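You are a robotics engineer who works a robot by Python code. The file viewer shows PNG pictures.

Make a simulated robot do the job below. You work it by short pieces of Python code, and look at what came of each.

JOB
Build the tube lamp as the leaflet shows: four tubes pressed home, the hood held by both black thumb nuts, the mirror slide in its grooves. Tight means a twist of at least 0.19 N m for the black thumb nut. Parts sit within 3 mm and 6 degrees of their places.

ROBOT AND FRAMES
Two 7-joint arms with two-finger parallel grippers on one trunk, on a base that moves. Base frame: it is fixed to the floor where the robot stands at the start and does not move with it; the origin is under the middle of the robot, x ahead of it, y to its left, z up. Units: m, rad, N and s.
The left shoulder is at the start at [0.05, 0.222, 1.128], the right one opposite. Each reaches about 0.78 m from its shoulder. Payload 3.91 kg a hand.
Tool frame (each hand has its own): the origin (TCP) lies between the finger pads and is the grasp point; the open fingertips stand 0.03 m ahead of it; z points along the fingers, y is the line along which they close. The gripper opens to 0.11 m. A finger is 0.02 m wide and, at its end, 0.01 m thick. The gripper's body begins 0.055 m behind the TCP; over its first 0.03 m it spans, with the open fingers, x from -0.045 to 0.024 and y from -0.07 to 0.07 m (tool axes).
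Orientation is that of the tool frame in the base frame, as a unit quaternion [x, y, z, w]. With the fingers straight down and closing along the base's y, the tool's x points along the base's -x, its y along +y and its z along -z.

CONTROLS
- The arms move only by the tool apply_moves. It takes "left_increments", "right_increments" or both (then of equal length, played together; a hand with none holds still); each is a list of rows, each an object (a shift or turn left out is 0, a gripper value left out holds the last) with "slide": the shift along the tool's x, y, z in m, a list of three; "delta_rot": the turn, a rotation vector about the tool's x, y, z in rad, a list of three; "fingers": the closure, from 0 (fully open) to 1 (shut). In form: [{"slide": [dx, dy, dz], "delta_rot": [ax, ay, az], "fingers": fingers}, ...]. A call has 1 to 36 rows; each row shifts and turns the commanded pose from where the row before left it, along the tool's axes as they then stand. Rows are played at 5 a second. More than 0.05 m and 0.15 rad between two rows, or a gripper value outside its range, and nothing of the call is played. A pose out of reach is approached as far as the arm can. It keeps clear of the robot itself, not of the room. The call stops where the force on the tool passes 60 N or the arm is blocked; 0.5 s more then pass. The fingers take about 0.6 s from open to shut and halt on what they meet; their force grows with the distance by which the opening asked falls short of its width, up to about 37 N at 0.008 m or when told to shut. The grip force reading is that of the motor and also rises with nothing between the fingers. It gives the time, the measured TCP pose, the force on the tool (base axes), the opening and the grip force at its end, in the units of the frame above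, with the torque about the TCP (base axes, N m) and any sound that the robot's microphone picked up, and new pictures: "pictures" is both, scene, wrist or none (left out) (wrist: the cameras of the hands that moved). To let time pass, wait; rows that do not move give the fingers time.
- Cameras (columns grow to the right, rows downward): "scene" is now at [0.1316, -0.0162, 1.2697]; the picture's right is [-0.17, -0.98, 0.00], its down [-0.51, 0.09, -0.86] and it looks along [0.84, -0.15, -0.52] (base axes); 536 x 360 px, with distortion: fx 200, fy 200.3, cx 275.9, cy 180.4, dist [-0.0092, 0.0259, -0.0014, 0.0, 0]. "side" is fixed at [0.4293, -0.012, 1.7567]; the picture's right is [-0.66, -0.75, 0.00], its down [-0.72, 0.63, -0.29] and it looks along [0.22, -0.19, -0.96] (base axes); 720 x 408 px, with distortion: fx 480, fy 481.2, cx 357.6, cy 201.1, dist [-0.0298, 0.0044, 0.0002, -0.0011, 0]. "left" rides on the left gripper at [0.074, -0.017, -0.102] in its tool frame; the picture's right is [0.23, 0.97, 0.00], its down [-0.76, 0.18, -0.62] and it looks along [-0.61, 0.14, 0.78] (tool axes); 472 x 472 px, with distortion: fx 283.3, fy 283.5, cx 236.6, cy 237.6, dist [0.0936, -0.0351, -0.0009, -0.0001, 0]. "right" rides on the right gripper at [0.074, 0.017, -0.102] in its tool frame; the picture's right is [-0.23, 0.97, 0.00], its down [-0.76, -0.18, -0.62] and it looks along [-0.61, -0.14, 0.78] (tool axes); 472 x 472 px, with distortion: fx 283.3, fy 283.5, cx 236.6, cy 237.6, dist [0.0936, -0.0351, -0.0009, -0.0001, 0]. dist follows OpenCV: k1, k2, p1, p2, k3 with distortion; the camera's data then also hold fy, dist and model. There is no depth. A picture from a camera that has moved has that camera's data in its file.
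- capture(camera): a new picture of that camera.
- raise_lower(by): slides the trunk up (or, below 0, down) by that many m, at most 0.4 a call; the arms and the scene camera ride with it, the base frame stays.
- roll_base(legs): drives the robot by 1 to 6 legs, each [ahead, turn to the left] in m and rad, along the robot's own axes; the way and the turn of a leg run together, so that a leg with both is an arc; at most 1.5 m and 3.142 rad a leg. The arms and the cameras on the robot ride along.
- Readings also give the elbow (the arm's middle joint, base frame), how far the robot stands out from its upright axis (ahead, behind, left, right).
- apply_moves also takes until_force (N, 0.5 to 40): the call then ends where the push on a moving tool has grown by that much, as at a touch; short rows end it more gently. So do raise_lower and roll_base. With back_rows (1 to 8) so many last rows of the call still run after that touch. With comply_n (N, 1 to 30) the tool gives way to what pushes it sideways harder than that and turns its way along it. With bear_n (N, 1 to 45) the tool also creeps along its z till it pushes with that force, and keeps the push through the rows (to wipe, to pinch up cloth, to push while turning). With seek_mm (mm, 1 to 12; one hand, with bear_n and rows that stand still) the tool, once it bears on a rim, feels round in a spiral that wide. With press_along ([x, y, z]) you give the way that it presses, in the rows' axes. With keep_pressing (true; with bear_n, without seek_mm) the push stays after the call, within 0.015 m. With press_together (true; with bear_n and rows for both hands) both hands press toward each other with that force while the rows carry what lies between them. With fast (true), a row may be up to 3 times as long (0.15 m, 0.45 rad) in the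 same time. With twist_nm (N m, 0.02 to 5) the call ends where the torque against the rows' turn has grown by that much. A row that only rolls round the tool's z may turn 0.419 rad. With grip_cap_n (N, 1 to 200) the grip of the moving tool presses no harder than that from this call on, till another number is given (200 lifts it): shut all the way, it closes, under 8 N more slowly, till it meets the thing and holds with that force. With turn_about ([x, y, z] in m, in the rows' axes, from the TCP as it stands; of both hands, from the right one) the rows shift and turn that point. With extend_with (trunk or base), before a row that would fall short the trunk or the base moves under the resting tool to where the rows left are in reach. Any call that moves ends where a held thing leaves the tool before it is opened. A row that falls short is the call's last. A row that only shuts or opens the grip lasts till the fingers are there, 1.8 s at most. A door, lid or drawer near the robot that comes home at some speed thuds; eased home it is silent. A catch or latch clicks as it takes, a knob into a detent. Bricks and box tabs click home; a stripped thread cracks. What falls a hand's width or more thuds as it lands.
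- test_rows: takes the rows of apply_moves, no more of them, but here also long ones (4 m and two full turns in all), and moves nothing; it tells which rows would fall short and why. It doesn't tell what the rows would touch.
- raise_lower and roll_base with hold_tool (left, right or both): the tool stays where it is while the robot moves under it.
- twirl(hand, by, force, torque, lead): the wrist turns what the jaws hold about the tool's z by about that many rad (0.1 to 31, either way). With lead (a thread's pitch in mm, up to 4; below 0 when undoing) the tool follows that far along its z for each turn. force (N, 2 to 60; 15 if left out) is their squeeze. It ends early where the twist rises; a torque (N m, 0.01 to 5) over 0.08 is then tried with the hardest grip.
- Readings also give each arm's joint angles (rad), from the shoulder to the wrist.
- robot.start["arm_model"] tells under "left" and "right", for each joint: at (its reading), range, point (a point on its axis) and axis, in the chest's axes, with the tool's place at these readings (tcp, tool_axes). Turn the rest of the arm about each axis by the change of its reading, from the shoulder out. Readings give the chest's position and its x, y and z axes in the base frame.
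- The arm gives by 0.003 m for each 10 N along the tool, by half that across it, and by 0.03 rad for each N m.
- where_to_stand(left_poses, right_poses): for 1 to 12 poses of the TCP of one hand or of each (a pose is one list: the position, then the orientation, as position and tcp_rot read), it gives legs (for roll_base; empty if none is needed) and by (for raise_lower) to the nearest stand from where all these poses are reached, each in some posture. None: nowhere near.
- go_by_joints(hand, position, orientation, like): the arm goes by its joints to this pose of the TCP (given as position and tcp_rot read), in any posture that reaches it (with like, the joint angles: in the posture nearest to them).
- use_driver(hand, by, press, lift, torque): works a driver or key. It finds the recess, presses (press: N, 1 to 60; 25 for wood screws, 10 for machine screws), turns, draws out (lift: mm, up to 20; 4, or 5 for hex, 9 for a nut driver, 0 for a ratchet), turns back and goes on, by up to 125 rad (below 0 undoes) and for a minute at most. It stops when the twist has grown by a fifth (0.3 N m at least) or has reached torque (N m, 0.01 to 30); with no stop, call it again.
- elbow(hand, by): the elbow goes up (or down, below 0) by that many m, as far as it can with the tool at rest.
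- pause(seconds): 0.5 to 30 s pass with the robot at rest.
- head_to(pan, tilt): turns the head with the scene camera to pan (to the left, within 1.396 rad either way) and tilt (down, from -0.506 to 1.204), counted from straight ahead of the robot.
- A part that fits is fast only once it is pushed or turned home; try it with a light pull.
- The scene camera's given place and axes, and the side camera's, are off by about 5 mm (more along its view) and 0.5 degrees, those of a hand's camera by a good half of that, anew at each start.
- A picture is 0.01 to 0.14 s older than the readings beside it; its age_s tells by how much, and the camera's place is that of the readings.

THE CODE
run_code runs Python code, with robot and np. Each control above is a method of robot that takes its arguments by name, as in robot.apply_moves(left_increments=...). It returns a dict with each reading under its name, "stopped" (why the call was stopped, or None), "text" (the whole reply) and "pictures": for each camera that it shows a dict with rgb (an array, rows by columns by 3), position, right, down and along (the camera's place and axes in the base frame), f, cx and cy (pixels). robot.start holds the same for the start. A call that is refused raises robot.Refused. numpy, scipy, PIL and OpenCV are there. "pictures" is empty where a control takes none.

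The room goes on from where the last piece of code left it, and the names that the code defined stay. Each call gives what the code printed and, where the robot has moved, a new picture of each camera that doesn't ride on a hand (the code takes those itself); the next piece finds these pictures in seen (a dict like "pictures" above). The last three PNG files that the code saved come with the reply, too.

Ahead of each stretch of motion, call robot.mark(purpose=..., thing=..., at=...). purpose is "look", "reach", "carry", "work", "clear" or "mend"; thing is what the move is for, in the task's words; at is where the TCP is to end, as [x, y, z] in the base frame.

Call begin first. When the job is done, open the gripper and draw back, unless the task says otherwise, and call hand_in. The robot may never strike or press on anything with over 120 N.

Request:
begin()

```text
The code runs in /workdir/runs/start0.
clock: 0.0
left_position: [0.4039, 0.0117, 1.15]
left_tcp_rot: [0.0, 1.0, 0.001, 0.0]
left_contact_force: [-0.2, 0.0, -0.1]
left_moment: [-0.02, 0.03, -0.02]
left_width: 0.1101
left_finger_force: 0.1
left_joint angles: [1.984, 0.232, -1.403, 1.463, 1.958, -1.859, 1.323]
left_elbow: [0.3186, 0.2707, 1.2489]
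right_position: [0.3559, -0.3005, 1.08]
right_tcp_rot: [0.0, 1.0, 0.001, 0.001]
right_contact_force: [-1.2, -0.5, -0.4]
right_moment: [-0.02, -0.03, 0.0]
right_width: 0.1103
right_finger_force: 0.0
right_joint angles: [-0.23, 2.241, 0.408, 2.019, -0.934, 1.391, -2.534]
right_elbow: [0.1131, -0.4511, 1.3094]
trunk travel left (down, up): [-0.37, 0.112]
robot x, y, heading: [0.0022, 0.0003, 0.001]
stands out: [0.449, 0.293, 0.334, 0.526]
chest position: [-0.0005, 0.0006, 1.1286]
chest axes: [[1.0, 0.0, 0.0], [0.0, 1.0, 0.0], [0.0, 0.0, 1.0]]
head pan, tilt: [-0.175, 0.545]
at 0 s; pictures: scene, side
```

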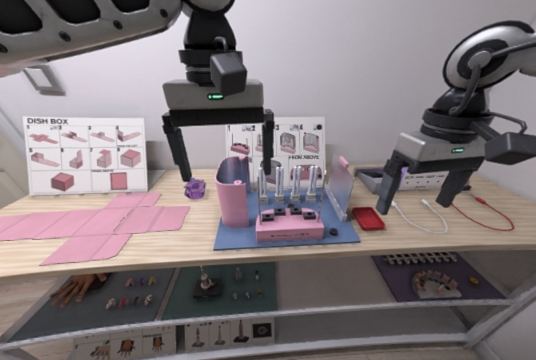

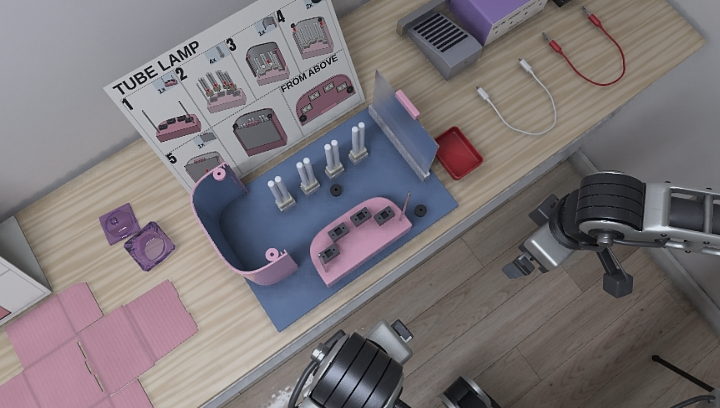

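```python
import numpy as np, cv2
from PIL import Image
print(robot.start.keys())
print(robot.start['arm_model'])
P={}
for c in ['scene','side','left','right']:
    r=robot.capture(camera=c)
    P[c]=r['pictures'][c]
    print(c,{k:v for k,v in P[c].items() if k!='rgb'})
def save(img,name,scale=1,box=None):
    if box is not None:
        x0,y0,x1,y1=box
        img=img[y0:y1,x0:x1]
    if scale!=1:
        img=cv2.resize(img,None,fx=scale,fy=scale,interpolation=cv2.INTER_CUBIC)
    Image.fromarray(img).save(name)
save(P['side']['rgb'],'a.png',4,(90,0,380,200))
save(P['side']['rgb'],'b.png',4,(180,60,490,340))
save(P['scene']['rgb'],'c.png',6,(200,105,400,260))
```

```text
dict_keys(['stopped', 'text', 'clock', 'left_position', 'left_tcp_rot', 'left_contact_force', 'left_moment', 'left_width', 'left_finger_force', 'left_joint angles', 'left_elbow', 'right_position', 'right_tcp_rot', 'right_contact_force', 'right_moment', 'right_width', 'right_finger_force', 'right_joint angles', 'right_elbow', 'trunk travel left (down, up)', 'robot x, y, heading', 'stands out', 'chest position', 'chest axes', 'head pan, tilt', 'pictures', 'arm_model'])
{'left': {'at': [1.98479, 0.23248, -1.40324, 1.46224, 1.95878, -1.85947, 1.32226], 'range': [[-1.15192, 2.96706], [-0.40143, 2.56563], [-2.56563, 2.56563], [0.03491, 2.51327], [-2.86234, 2.86234], [-2.00713, 2.00713], [-3.00197, 3.00197]], 'point': [[0.05, 0.1578, 0.0], [0.05, 0.2222, 0.0], [0.1295, 0.2428, 0.035], [0.3179, 0.2716, 0.1214], [0.3572, 0.1927, 0.1549], [0.4035, 0.0108, 0.2107], [0.4035, 0.0107, 0.1557]], 'axis': [[0.0, -1.0, 0.0], [-0.4023, 0.0, 0.9155], [-0.8909, -0.2304, -0.3915], [0.4318, -0.1623, -0.8872], [-0.2366, 0.9289, -0.2851], [-0.9691, -0.2468, 0.0], [-0.0001, 0.0003, 1.0]], 'slides': [False, False, False, False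, False, False, False], 'tcp': [0.4035, 0.0107, 0.0207], 'tool_axes': [[-1.0, -0.0008, -0.0001], [-0.0008, 1.0, -0.0003], [0.0001, -0.0003, -1.0]]}, 'right': {'at': [-0.23091, 2.24048, 0.40841, 2.019, -0.93323, 1.39155, -2.53404], 'range': [[-1.15192, 2.96706], [-0.40143, 2.56563], [-2.56563, 2.56563], [0.03491, 2.51327], [-2.86234, 2.86234], [-2.00713, 2.00713], [-3.00197, 3.00197]], 'point': [[0.05, -0.1578, 0.0], [0.05, -0.2222, 0.0], [0.0627, -0.2922, 0.054], [0.1116, -0.4506, 0.1817], [0.1969, -0.4108, 0.177], [0.3551, -0.3008, 0.1421], [0.3551, -0.3007, 0.0871]], 'axis': [[0.0, -1.0, 0.0], [-0.9735, 0.0, 0.2289], [0.1421, -0.784, 0.6043], [-0.222, 0.5697, 0.7913], [0.8078, 0.562, -0.178], [-0.571, 0.821, 0.0009], [-0.0003, 0.0009, -1.0]], 'slides': [False, False, False, False, False, False, False], 'tcp': [0.3551, -0.3006, -0.0479], 'tool_axes': [[-1.0, -0.0002, 0.0003], [-0.0002, 1.0, 0.0009], [-0.0003, 0.0009, -1.0]]}}
scene {'position': array([ 0.1316, -0.0162,  1.2697]), 'right': array([-0.1738, -0.9848,  0.    ]), 'down': array([-0.5097,  0.09  , -0.8557]), 'along': array([ 0.8426, -0.1487, -0.5175]), 'f': 200.0, 'cx': 275.9, 'cy': 180.4, 'fy': 200.3, 'dist': array([-0.0092,  0.0259, -0.0014,  0.    ,  0.    ]), 'model': 'radial', 'age_s': 0.109}
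side {'position': array([ 0.4293, -0.012 ,  1.7567]), 'right': array([-0.6581, -0.753 ,  0.    ]), 'down': array([-0.721 ,  0.6301, -0.2883]), 'along': array([ 0.2171, -0.1897, -0.9576]), 'f': 480.0, 'cx': 357.6, 'cy': 201.1, 'fy': 481.2, 'dist': array([-0.0298,  0.0044,  0.0002, -0.0011,  0.    ]), 'model': 'radial', 'age_s': 0.093}
left {'position': array([ 0.3306, -0.0063,  1.2509]), 'right': array([-2.286e-01,  9.736e-01, -9.000e-04]), 'down': array([0.7606, 0.1792, 0.6239]), 'along': array([ 0.6076,  0.142 , -0.7814]), 'f': 283.3, 'cx': 236.6, 'cy': 237.6, 'fy': 283.5, 'dist': array([ 0.0936, -0.0351, -0.0009, -0.0001,  0.    ]), 'model': 'radial', 'age_s': 0.102}
right {'position': array([ 0.2816, -0.2829,  1.1834]), 'right': array([ 2.260e-01,  9.741e-01, -1.000e-04]), 'down': array([ 0.7627, -0.1769,  0.6221]), 'along': array([ 0.606 , -0.1407, -0.783 ]), 'f': 283.3, 'cx': 236.6, 'cy': 237.6, 'fy': 283.5, 'dist': array([ 0.0936, -0.0351, -0.0009, -0.0001,  0.    ]), 'model': 'radial', 'age_s': 0.1}
at 0 s; pictures: a.png, b.png, c.png
```

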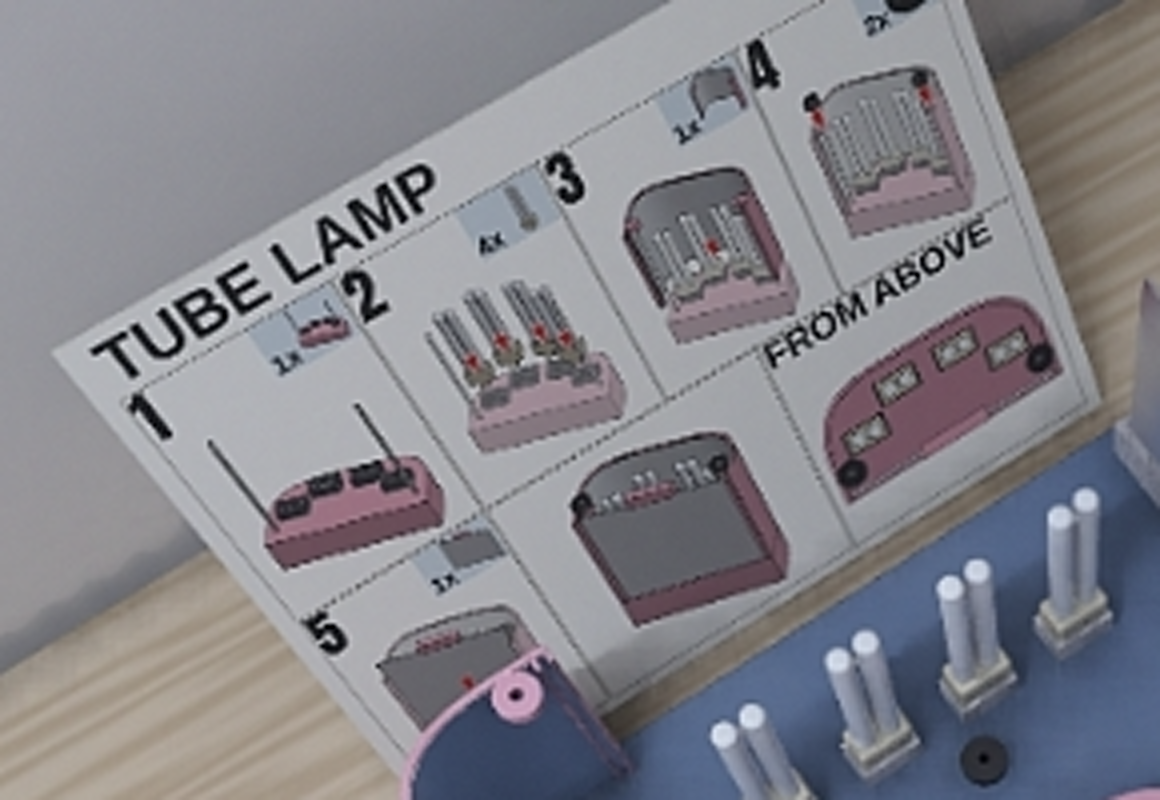

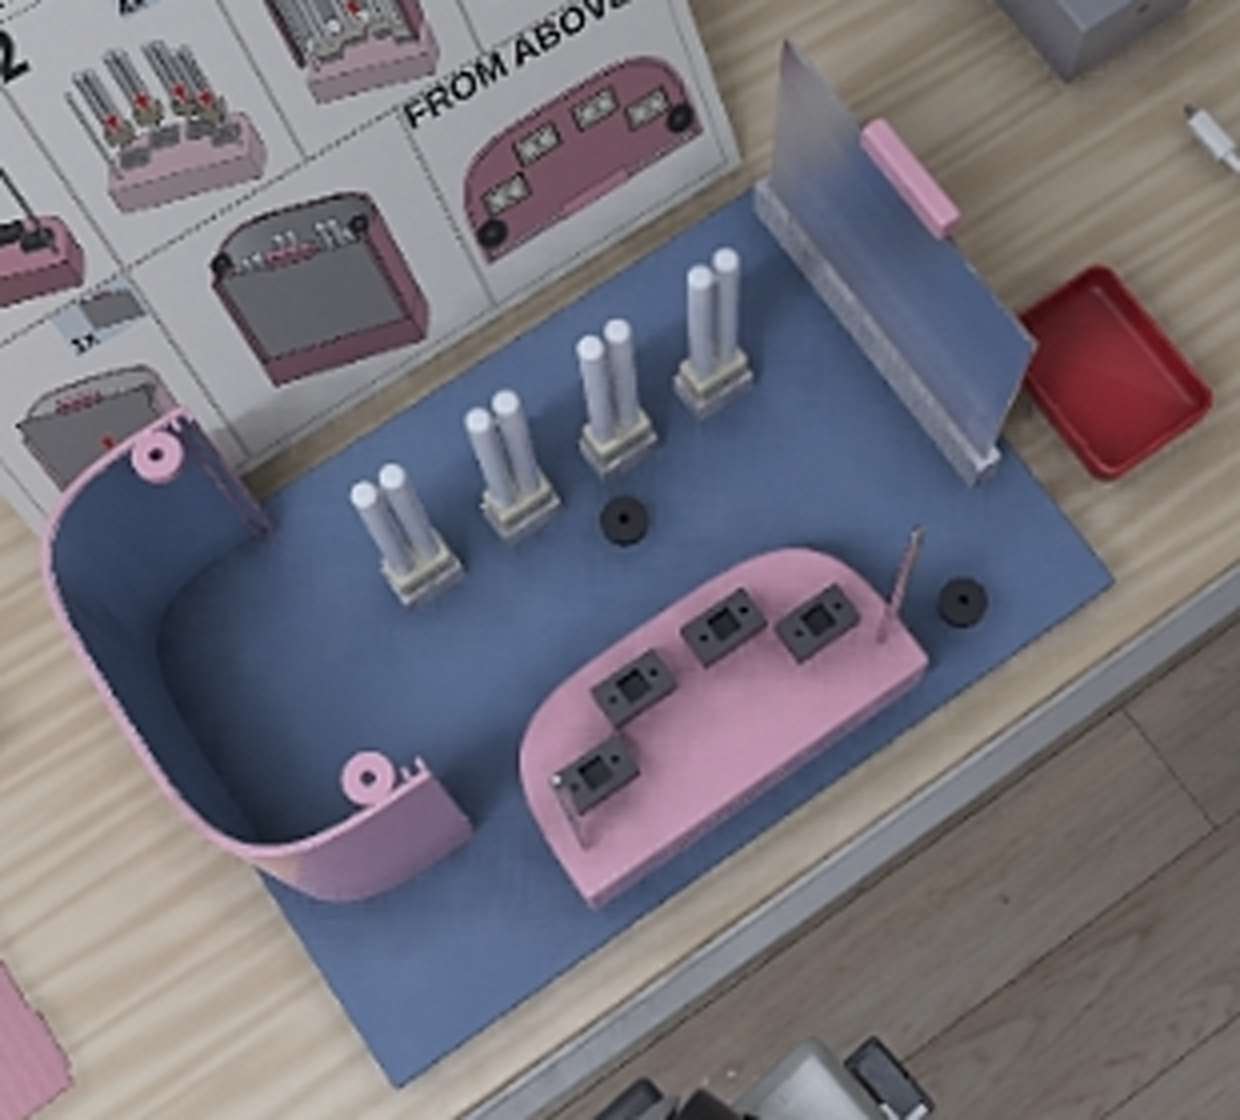

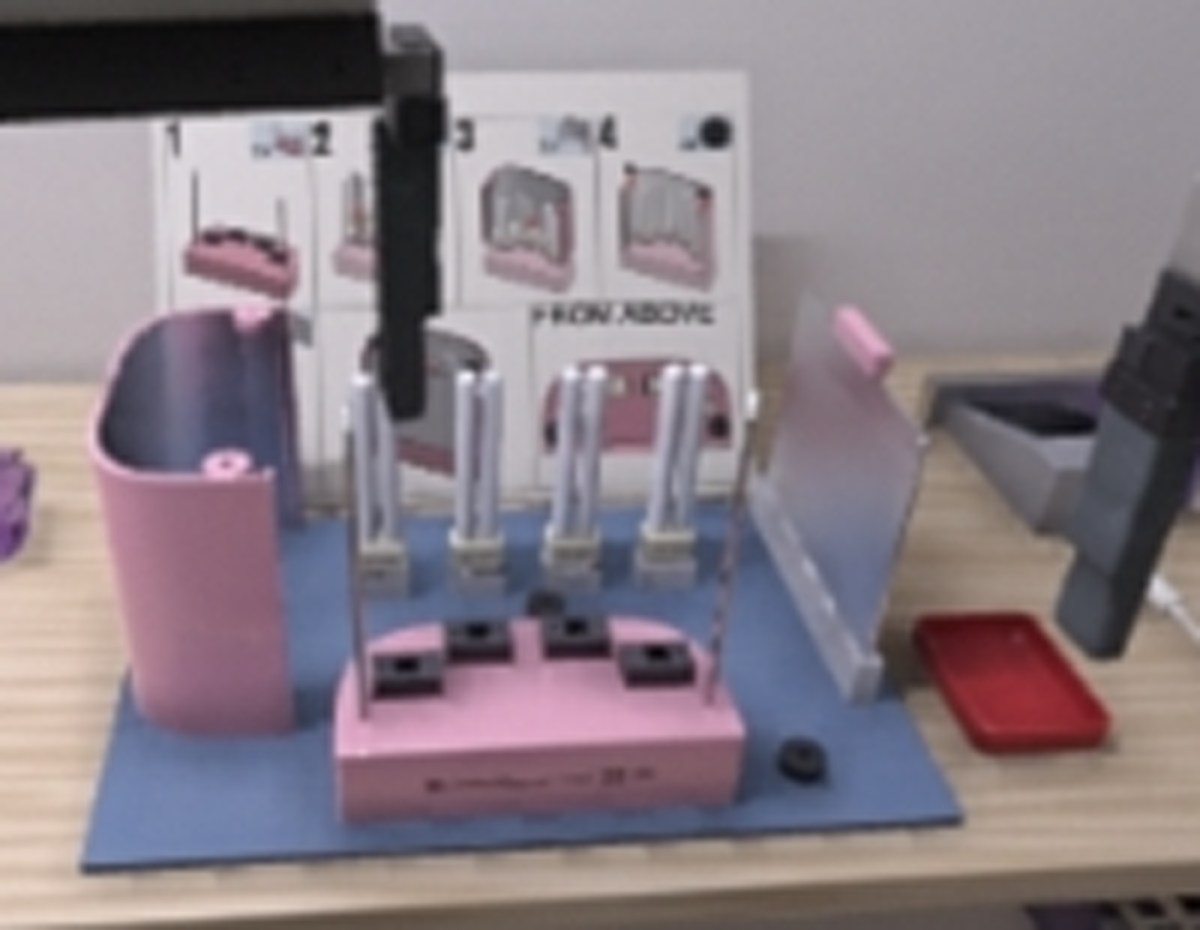

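```python
save(P['left']['rgb'],'a.png',2)
save(P['right']['rgb'],'b.png',2)
save(P['side']['rgb'],'c.png',2)
```

```text
at 0 s; pictures: a.png, b.png, c.png
```

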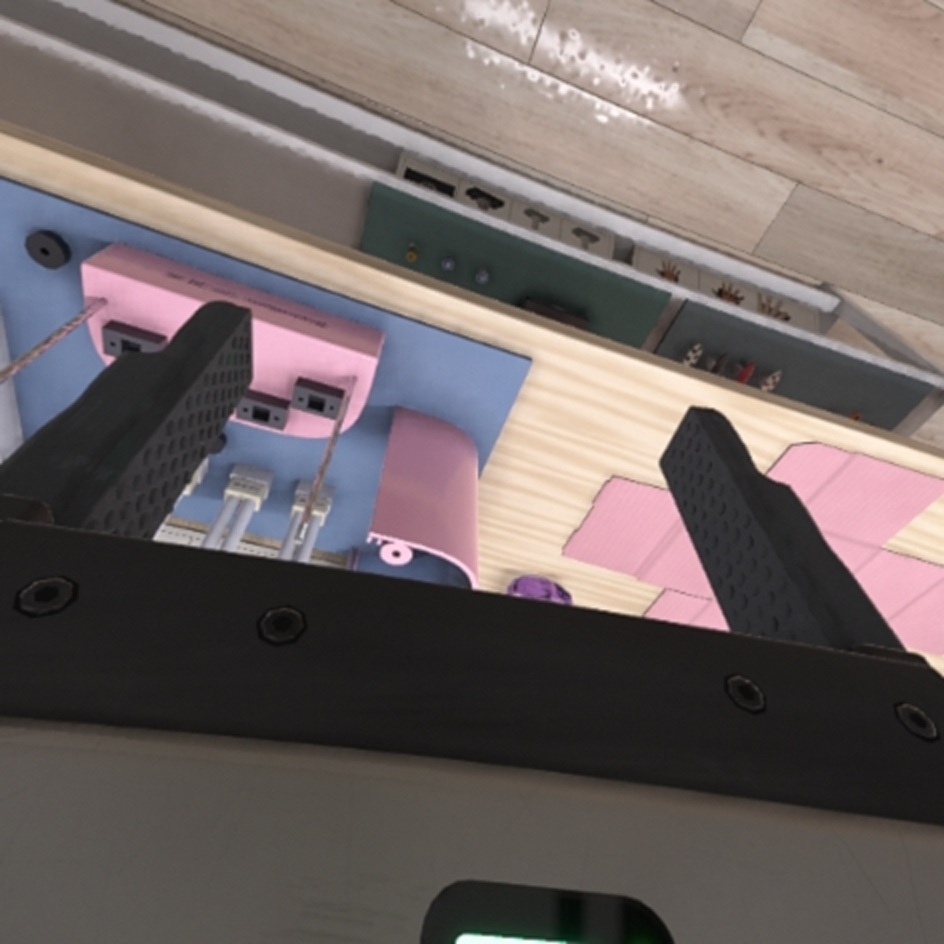

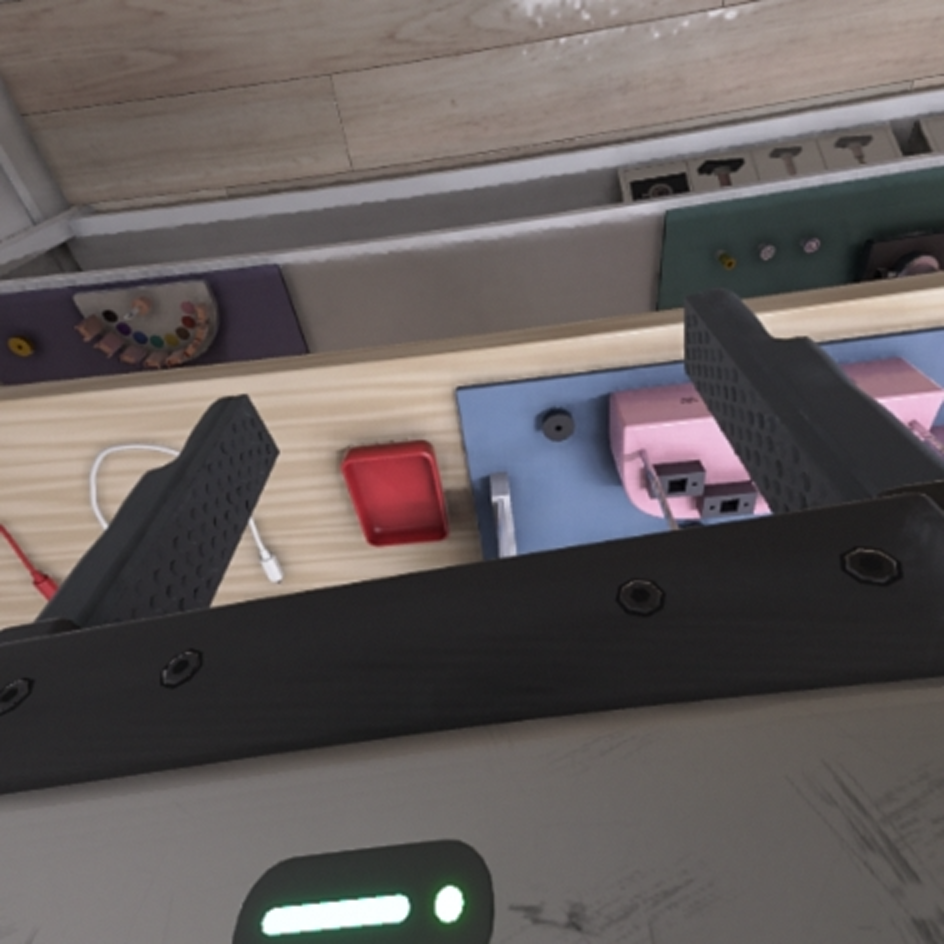

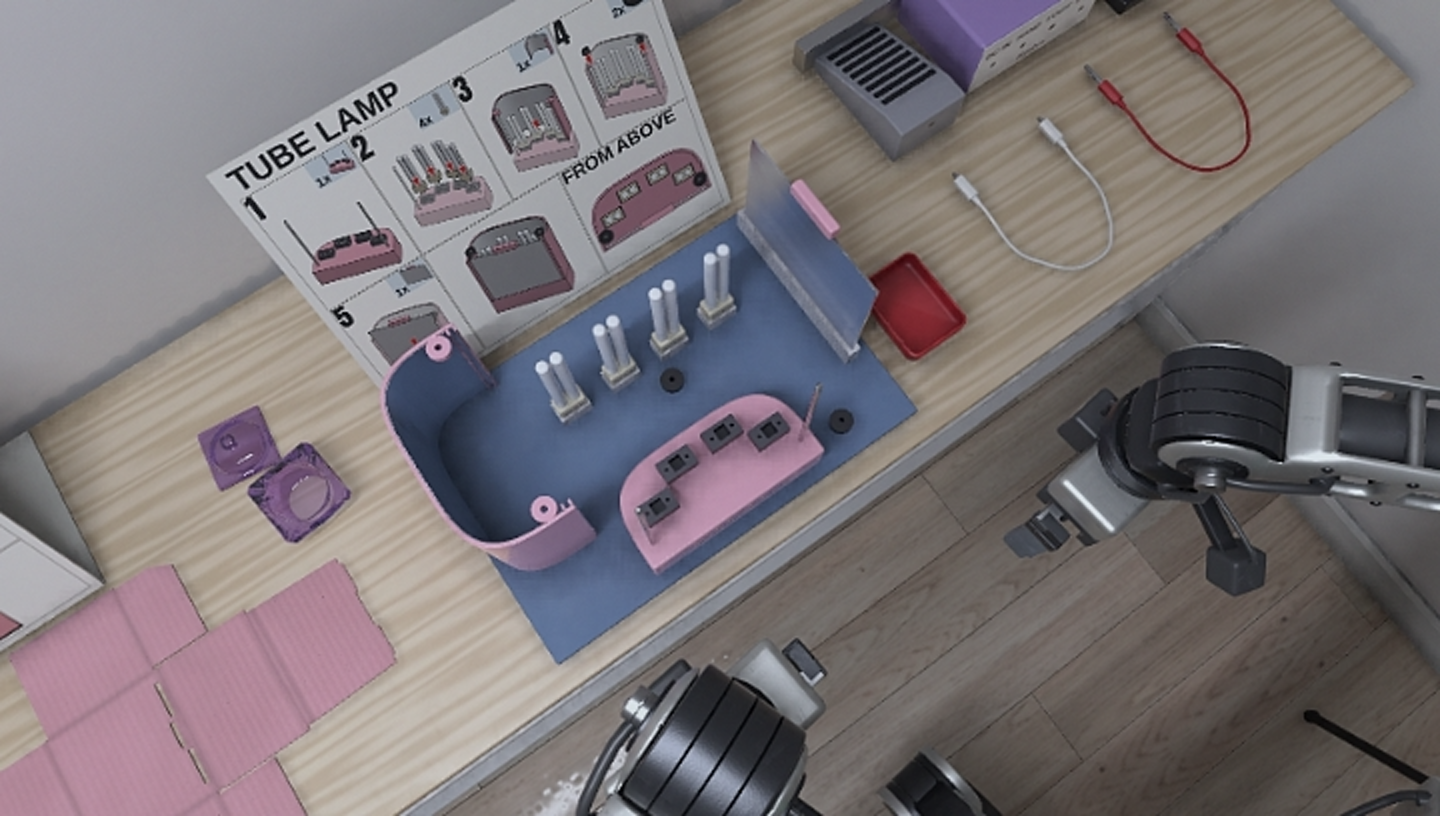

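```python
from scipy.spatial.transform import Rotation as Rot
from scipy.optimize import least_squares
def Kmat(p): return np.array([[p['f'],0,p['cx']],[0,p['fy'],p['cy']],[0,0,1.]])
def Rcam(p):
    M=np.stack([p['right'],p['down'],p['along']],1)
    u,s,vt=np.linalg.svd(M); return u@vt
def ray(p,uv):
    n=cv2.undistortPoints(np.array([[uv]],float),Kmat(p),np.array(p['dist'],float))[0,0]
    d=Rcam(p)@np.array([n[0],n[1],1.]); return np.array(p['position']),d/np.linalg.norm(d)
def proj(p,X):
    X=np.atleast_2d(np.array(X,float)); Xc=(X-np.array(p['position']))@Rcam(p)
    uv,_=cv2.projectPoints(Xc,np.zeros(3),np.zeros(3),Kmat(p),np.array(p['dist'],float)); return uv[:,0]
def onz(p,uv,z):
    o,d=ray(p,uv); return o+d*(z-o[2])/d[2]
def tri(obs):
    A=np.zeros((3,3));b=np.zeros(3)
    for p,uv in obs:
        o,d=ray(p,uv);M=np.eye(3)-np.outer(d,d);A+=M;b+=M@o
    X=np.linalg.solve(A,b)
    return X,[np.round(proj(p,X)[0]-uv,1) for p,uv in obs]
def cap(c,n=6):
    ps=[robot.capture(camera=c)['pictures'][c] for _ in range(n)]
    p=dict(ps[-1]); p['rgb']=np.clip(np.mean([q['rgb'].astype(float) for q in ps],0)+.5,0,255).astype(np.uint8)
    return p
def zoom(p,box,s,name=None,marks=None,step=10,lines=None,gamma=1.0):
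    img=p['rgb'] if isinstance(p,dict) else p
    x0,y0,x1,y1=[int(v) for v in box]
    x0=max(x0,0);y0=max(y0,0);x1=min(x1,img.shape[1]);y1=min(y1,img.shape[0])
    im=img[y0:y1,x0:x1]
    if gamma!=1: im=(255*(im/255.)**gamma).astype(np.uint8)
    im=cv2.resize(im,None,fx=s,fy=s,interpolation=cv2.INTER_CUBIC).copy()
    T=lambda u,v:(int(round((u-x0+.5)*s-.5)),int(round((v-y0+.5)*s-.5)))
    for u in range((x0//step+1)*step,x1,step):
        X=T(u,0)[0]; cv2.line(im,(X,0),(X,8),(255,255,0),1); cv2.putText(im,str(u),(X-12,20),0,0.4,(255,255,0),1)
        for v in range((y0//step+1)*step,y1,step):
            cv2.circle(im,T(u,v),1,(255,255,0),-1)
    for v in range((y0//step+1)*step,y1,step):
        Y=T(0,v)[1]; cv2.line(im,(0,Y),(8,Y),(255,255,0),1); cv2.putText(im,str(v),(10,Y+4),0,0.4,(255,255,0),1)
    if marks is not None:
        for m in marks: cv2.drawMarker(im,T(*m),(0,255,0),cv2.MARKER_CROSS,9,1)
    if lines is not None:
        for L in lines:
            for a,b in zip(L[:-1],L[1:]): cv2.line(im,T(*a),T(*b),(0,255,0),1,cv2.LINE_AA)
    if name: Image.fromarray(im).save(name)
    return im
a=robot.capture(camera='side')['pictures']['side']['rgb'].astype(float); print(np.std(a-P['side']['rgb']))
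P0={c:cap(c,8) for c in ['scene','side','left','right']}
zoom(P0['side'],(295,175,440,295),8,'a.png');
zoom(P0['side'],(255,110,380,220),9,'b.png');
zoom(P0['scene'],(245,155,345,250),11,'c.png');
```

```text
1.0833746038133234
at 0 s; pictures: a.png, b.png, c.png
```

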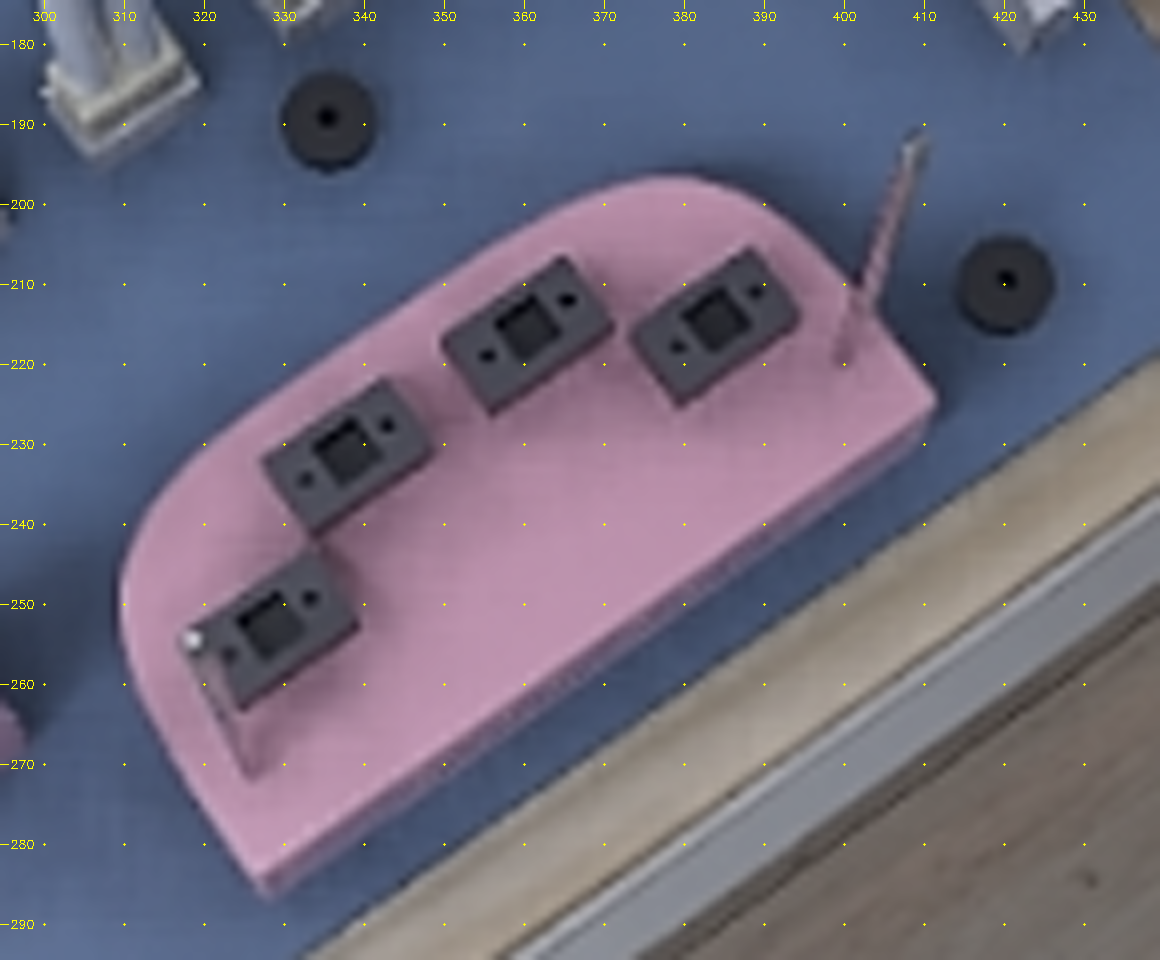

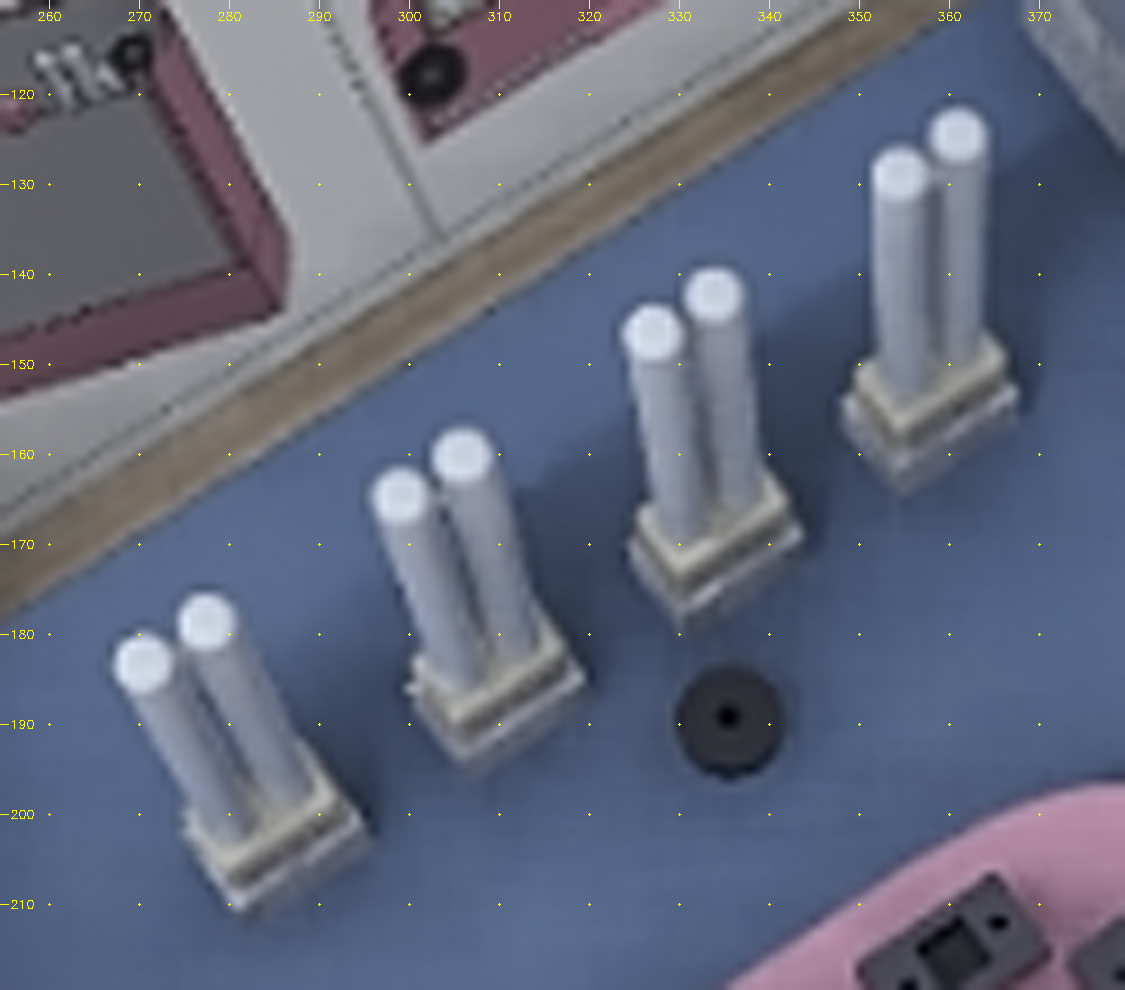

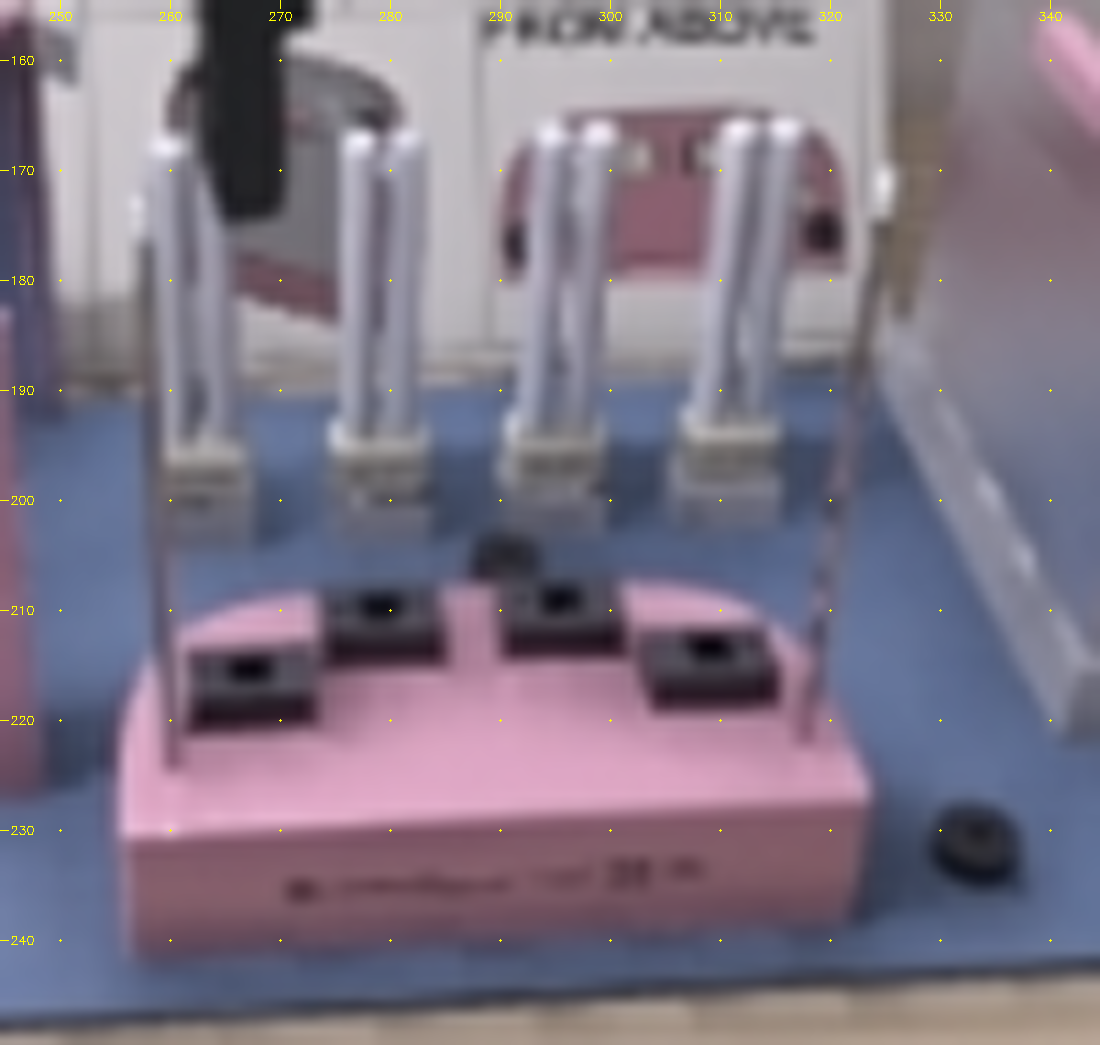

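```python
zoom(P0['left'],(0,100,280,310),5,'a.png');
zoom(P0['right'],(220,170,400,290),7,'b.png');
zoom(P0['side'],(180,150,310,340),6,'c.png');
```

```text
at 0 s; pictures: a.png, b.png, c.png
```

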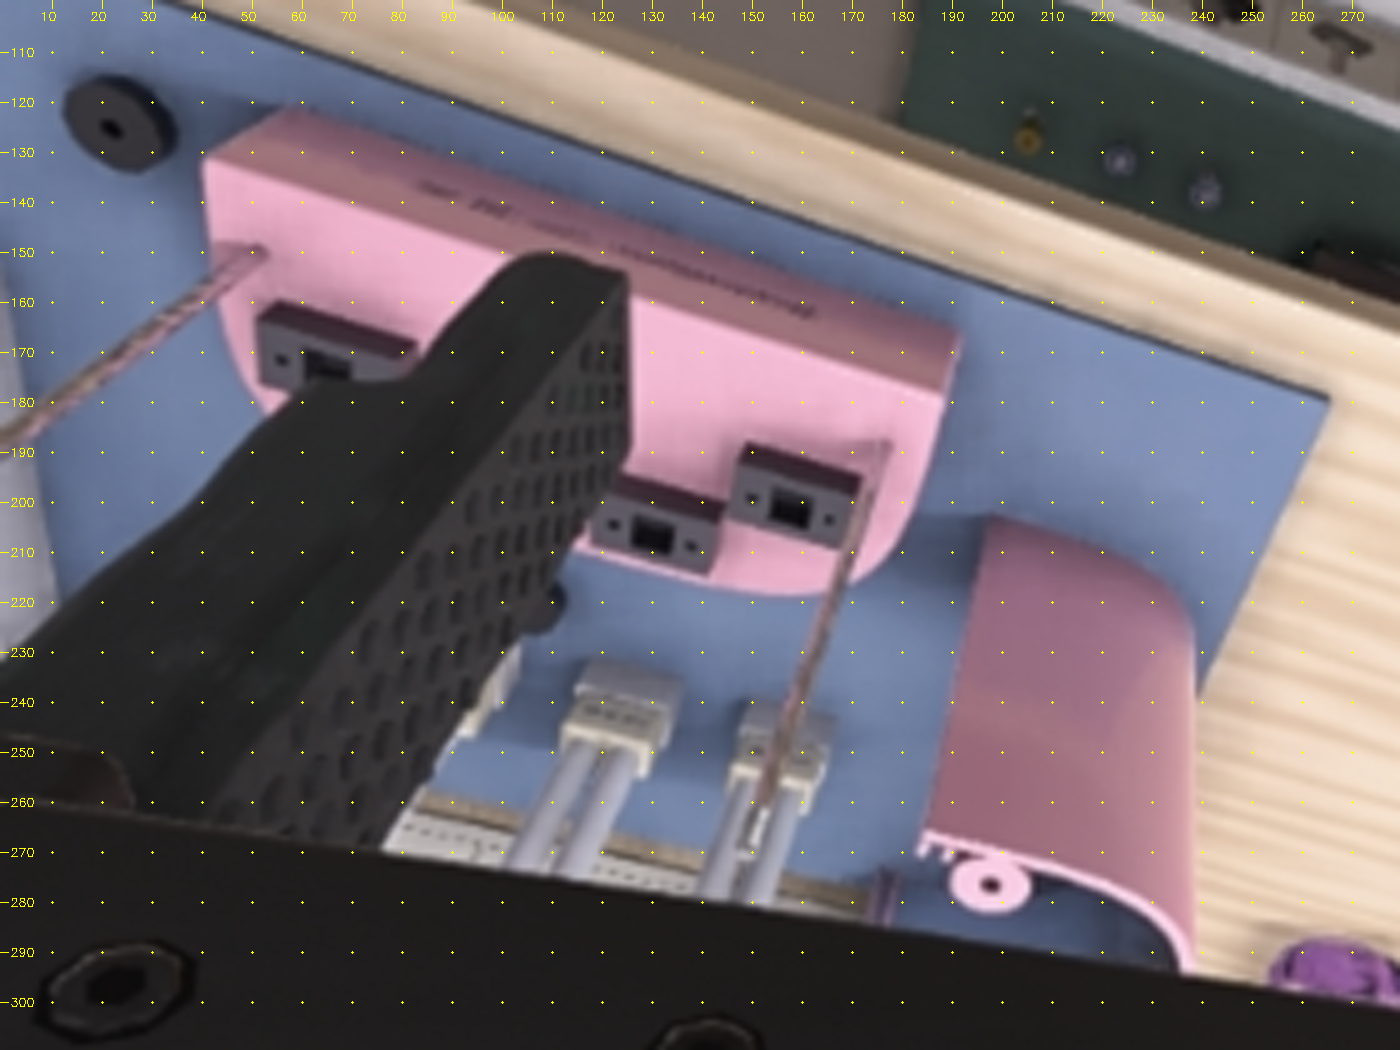

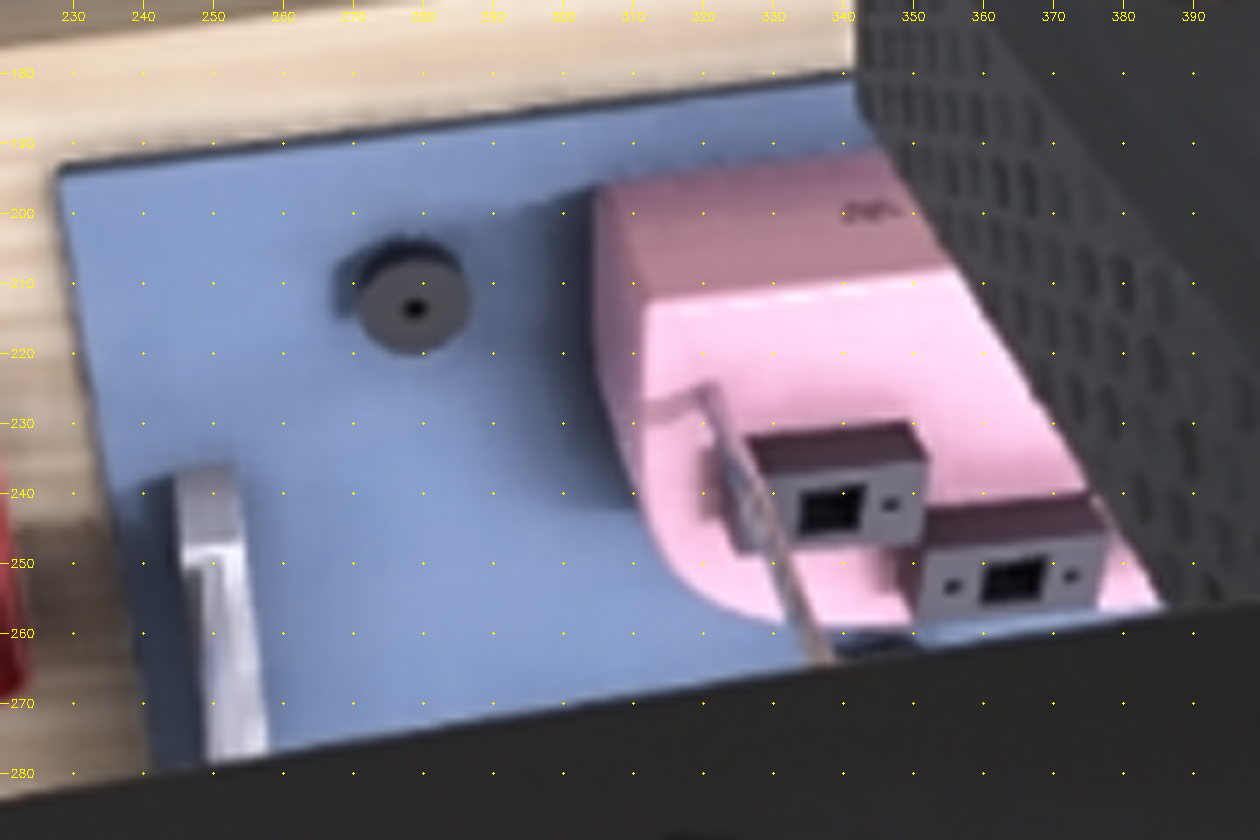

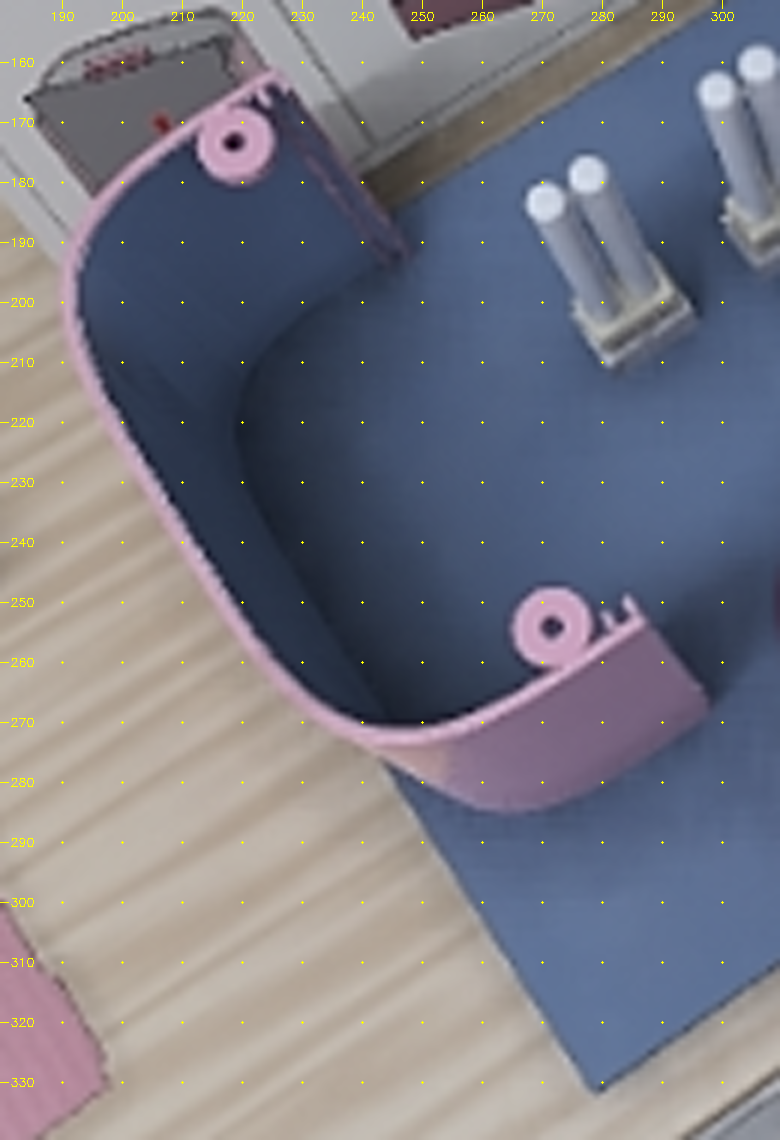

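```python
zoom(P0['side'],(350,60,490,225),7,'a.png');
zoom(P0['scene'],(205,145,285,258),9,'b.png');
zoom(P0['scene'],(300,145,390,258),9,'c.png');
```

```text
at 0 s; pictures: a.png, b.png, c.png
```

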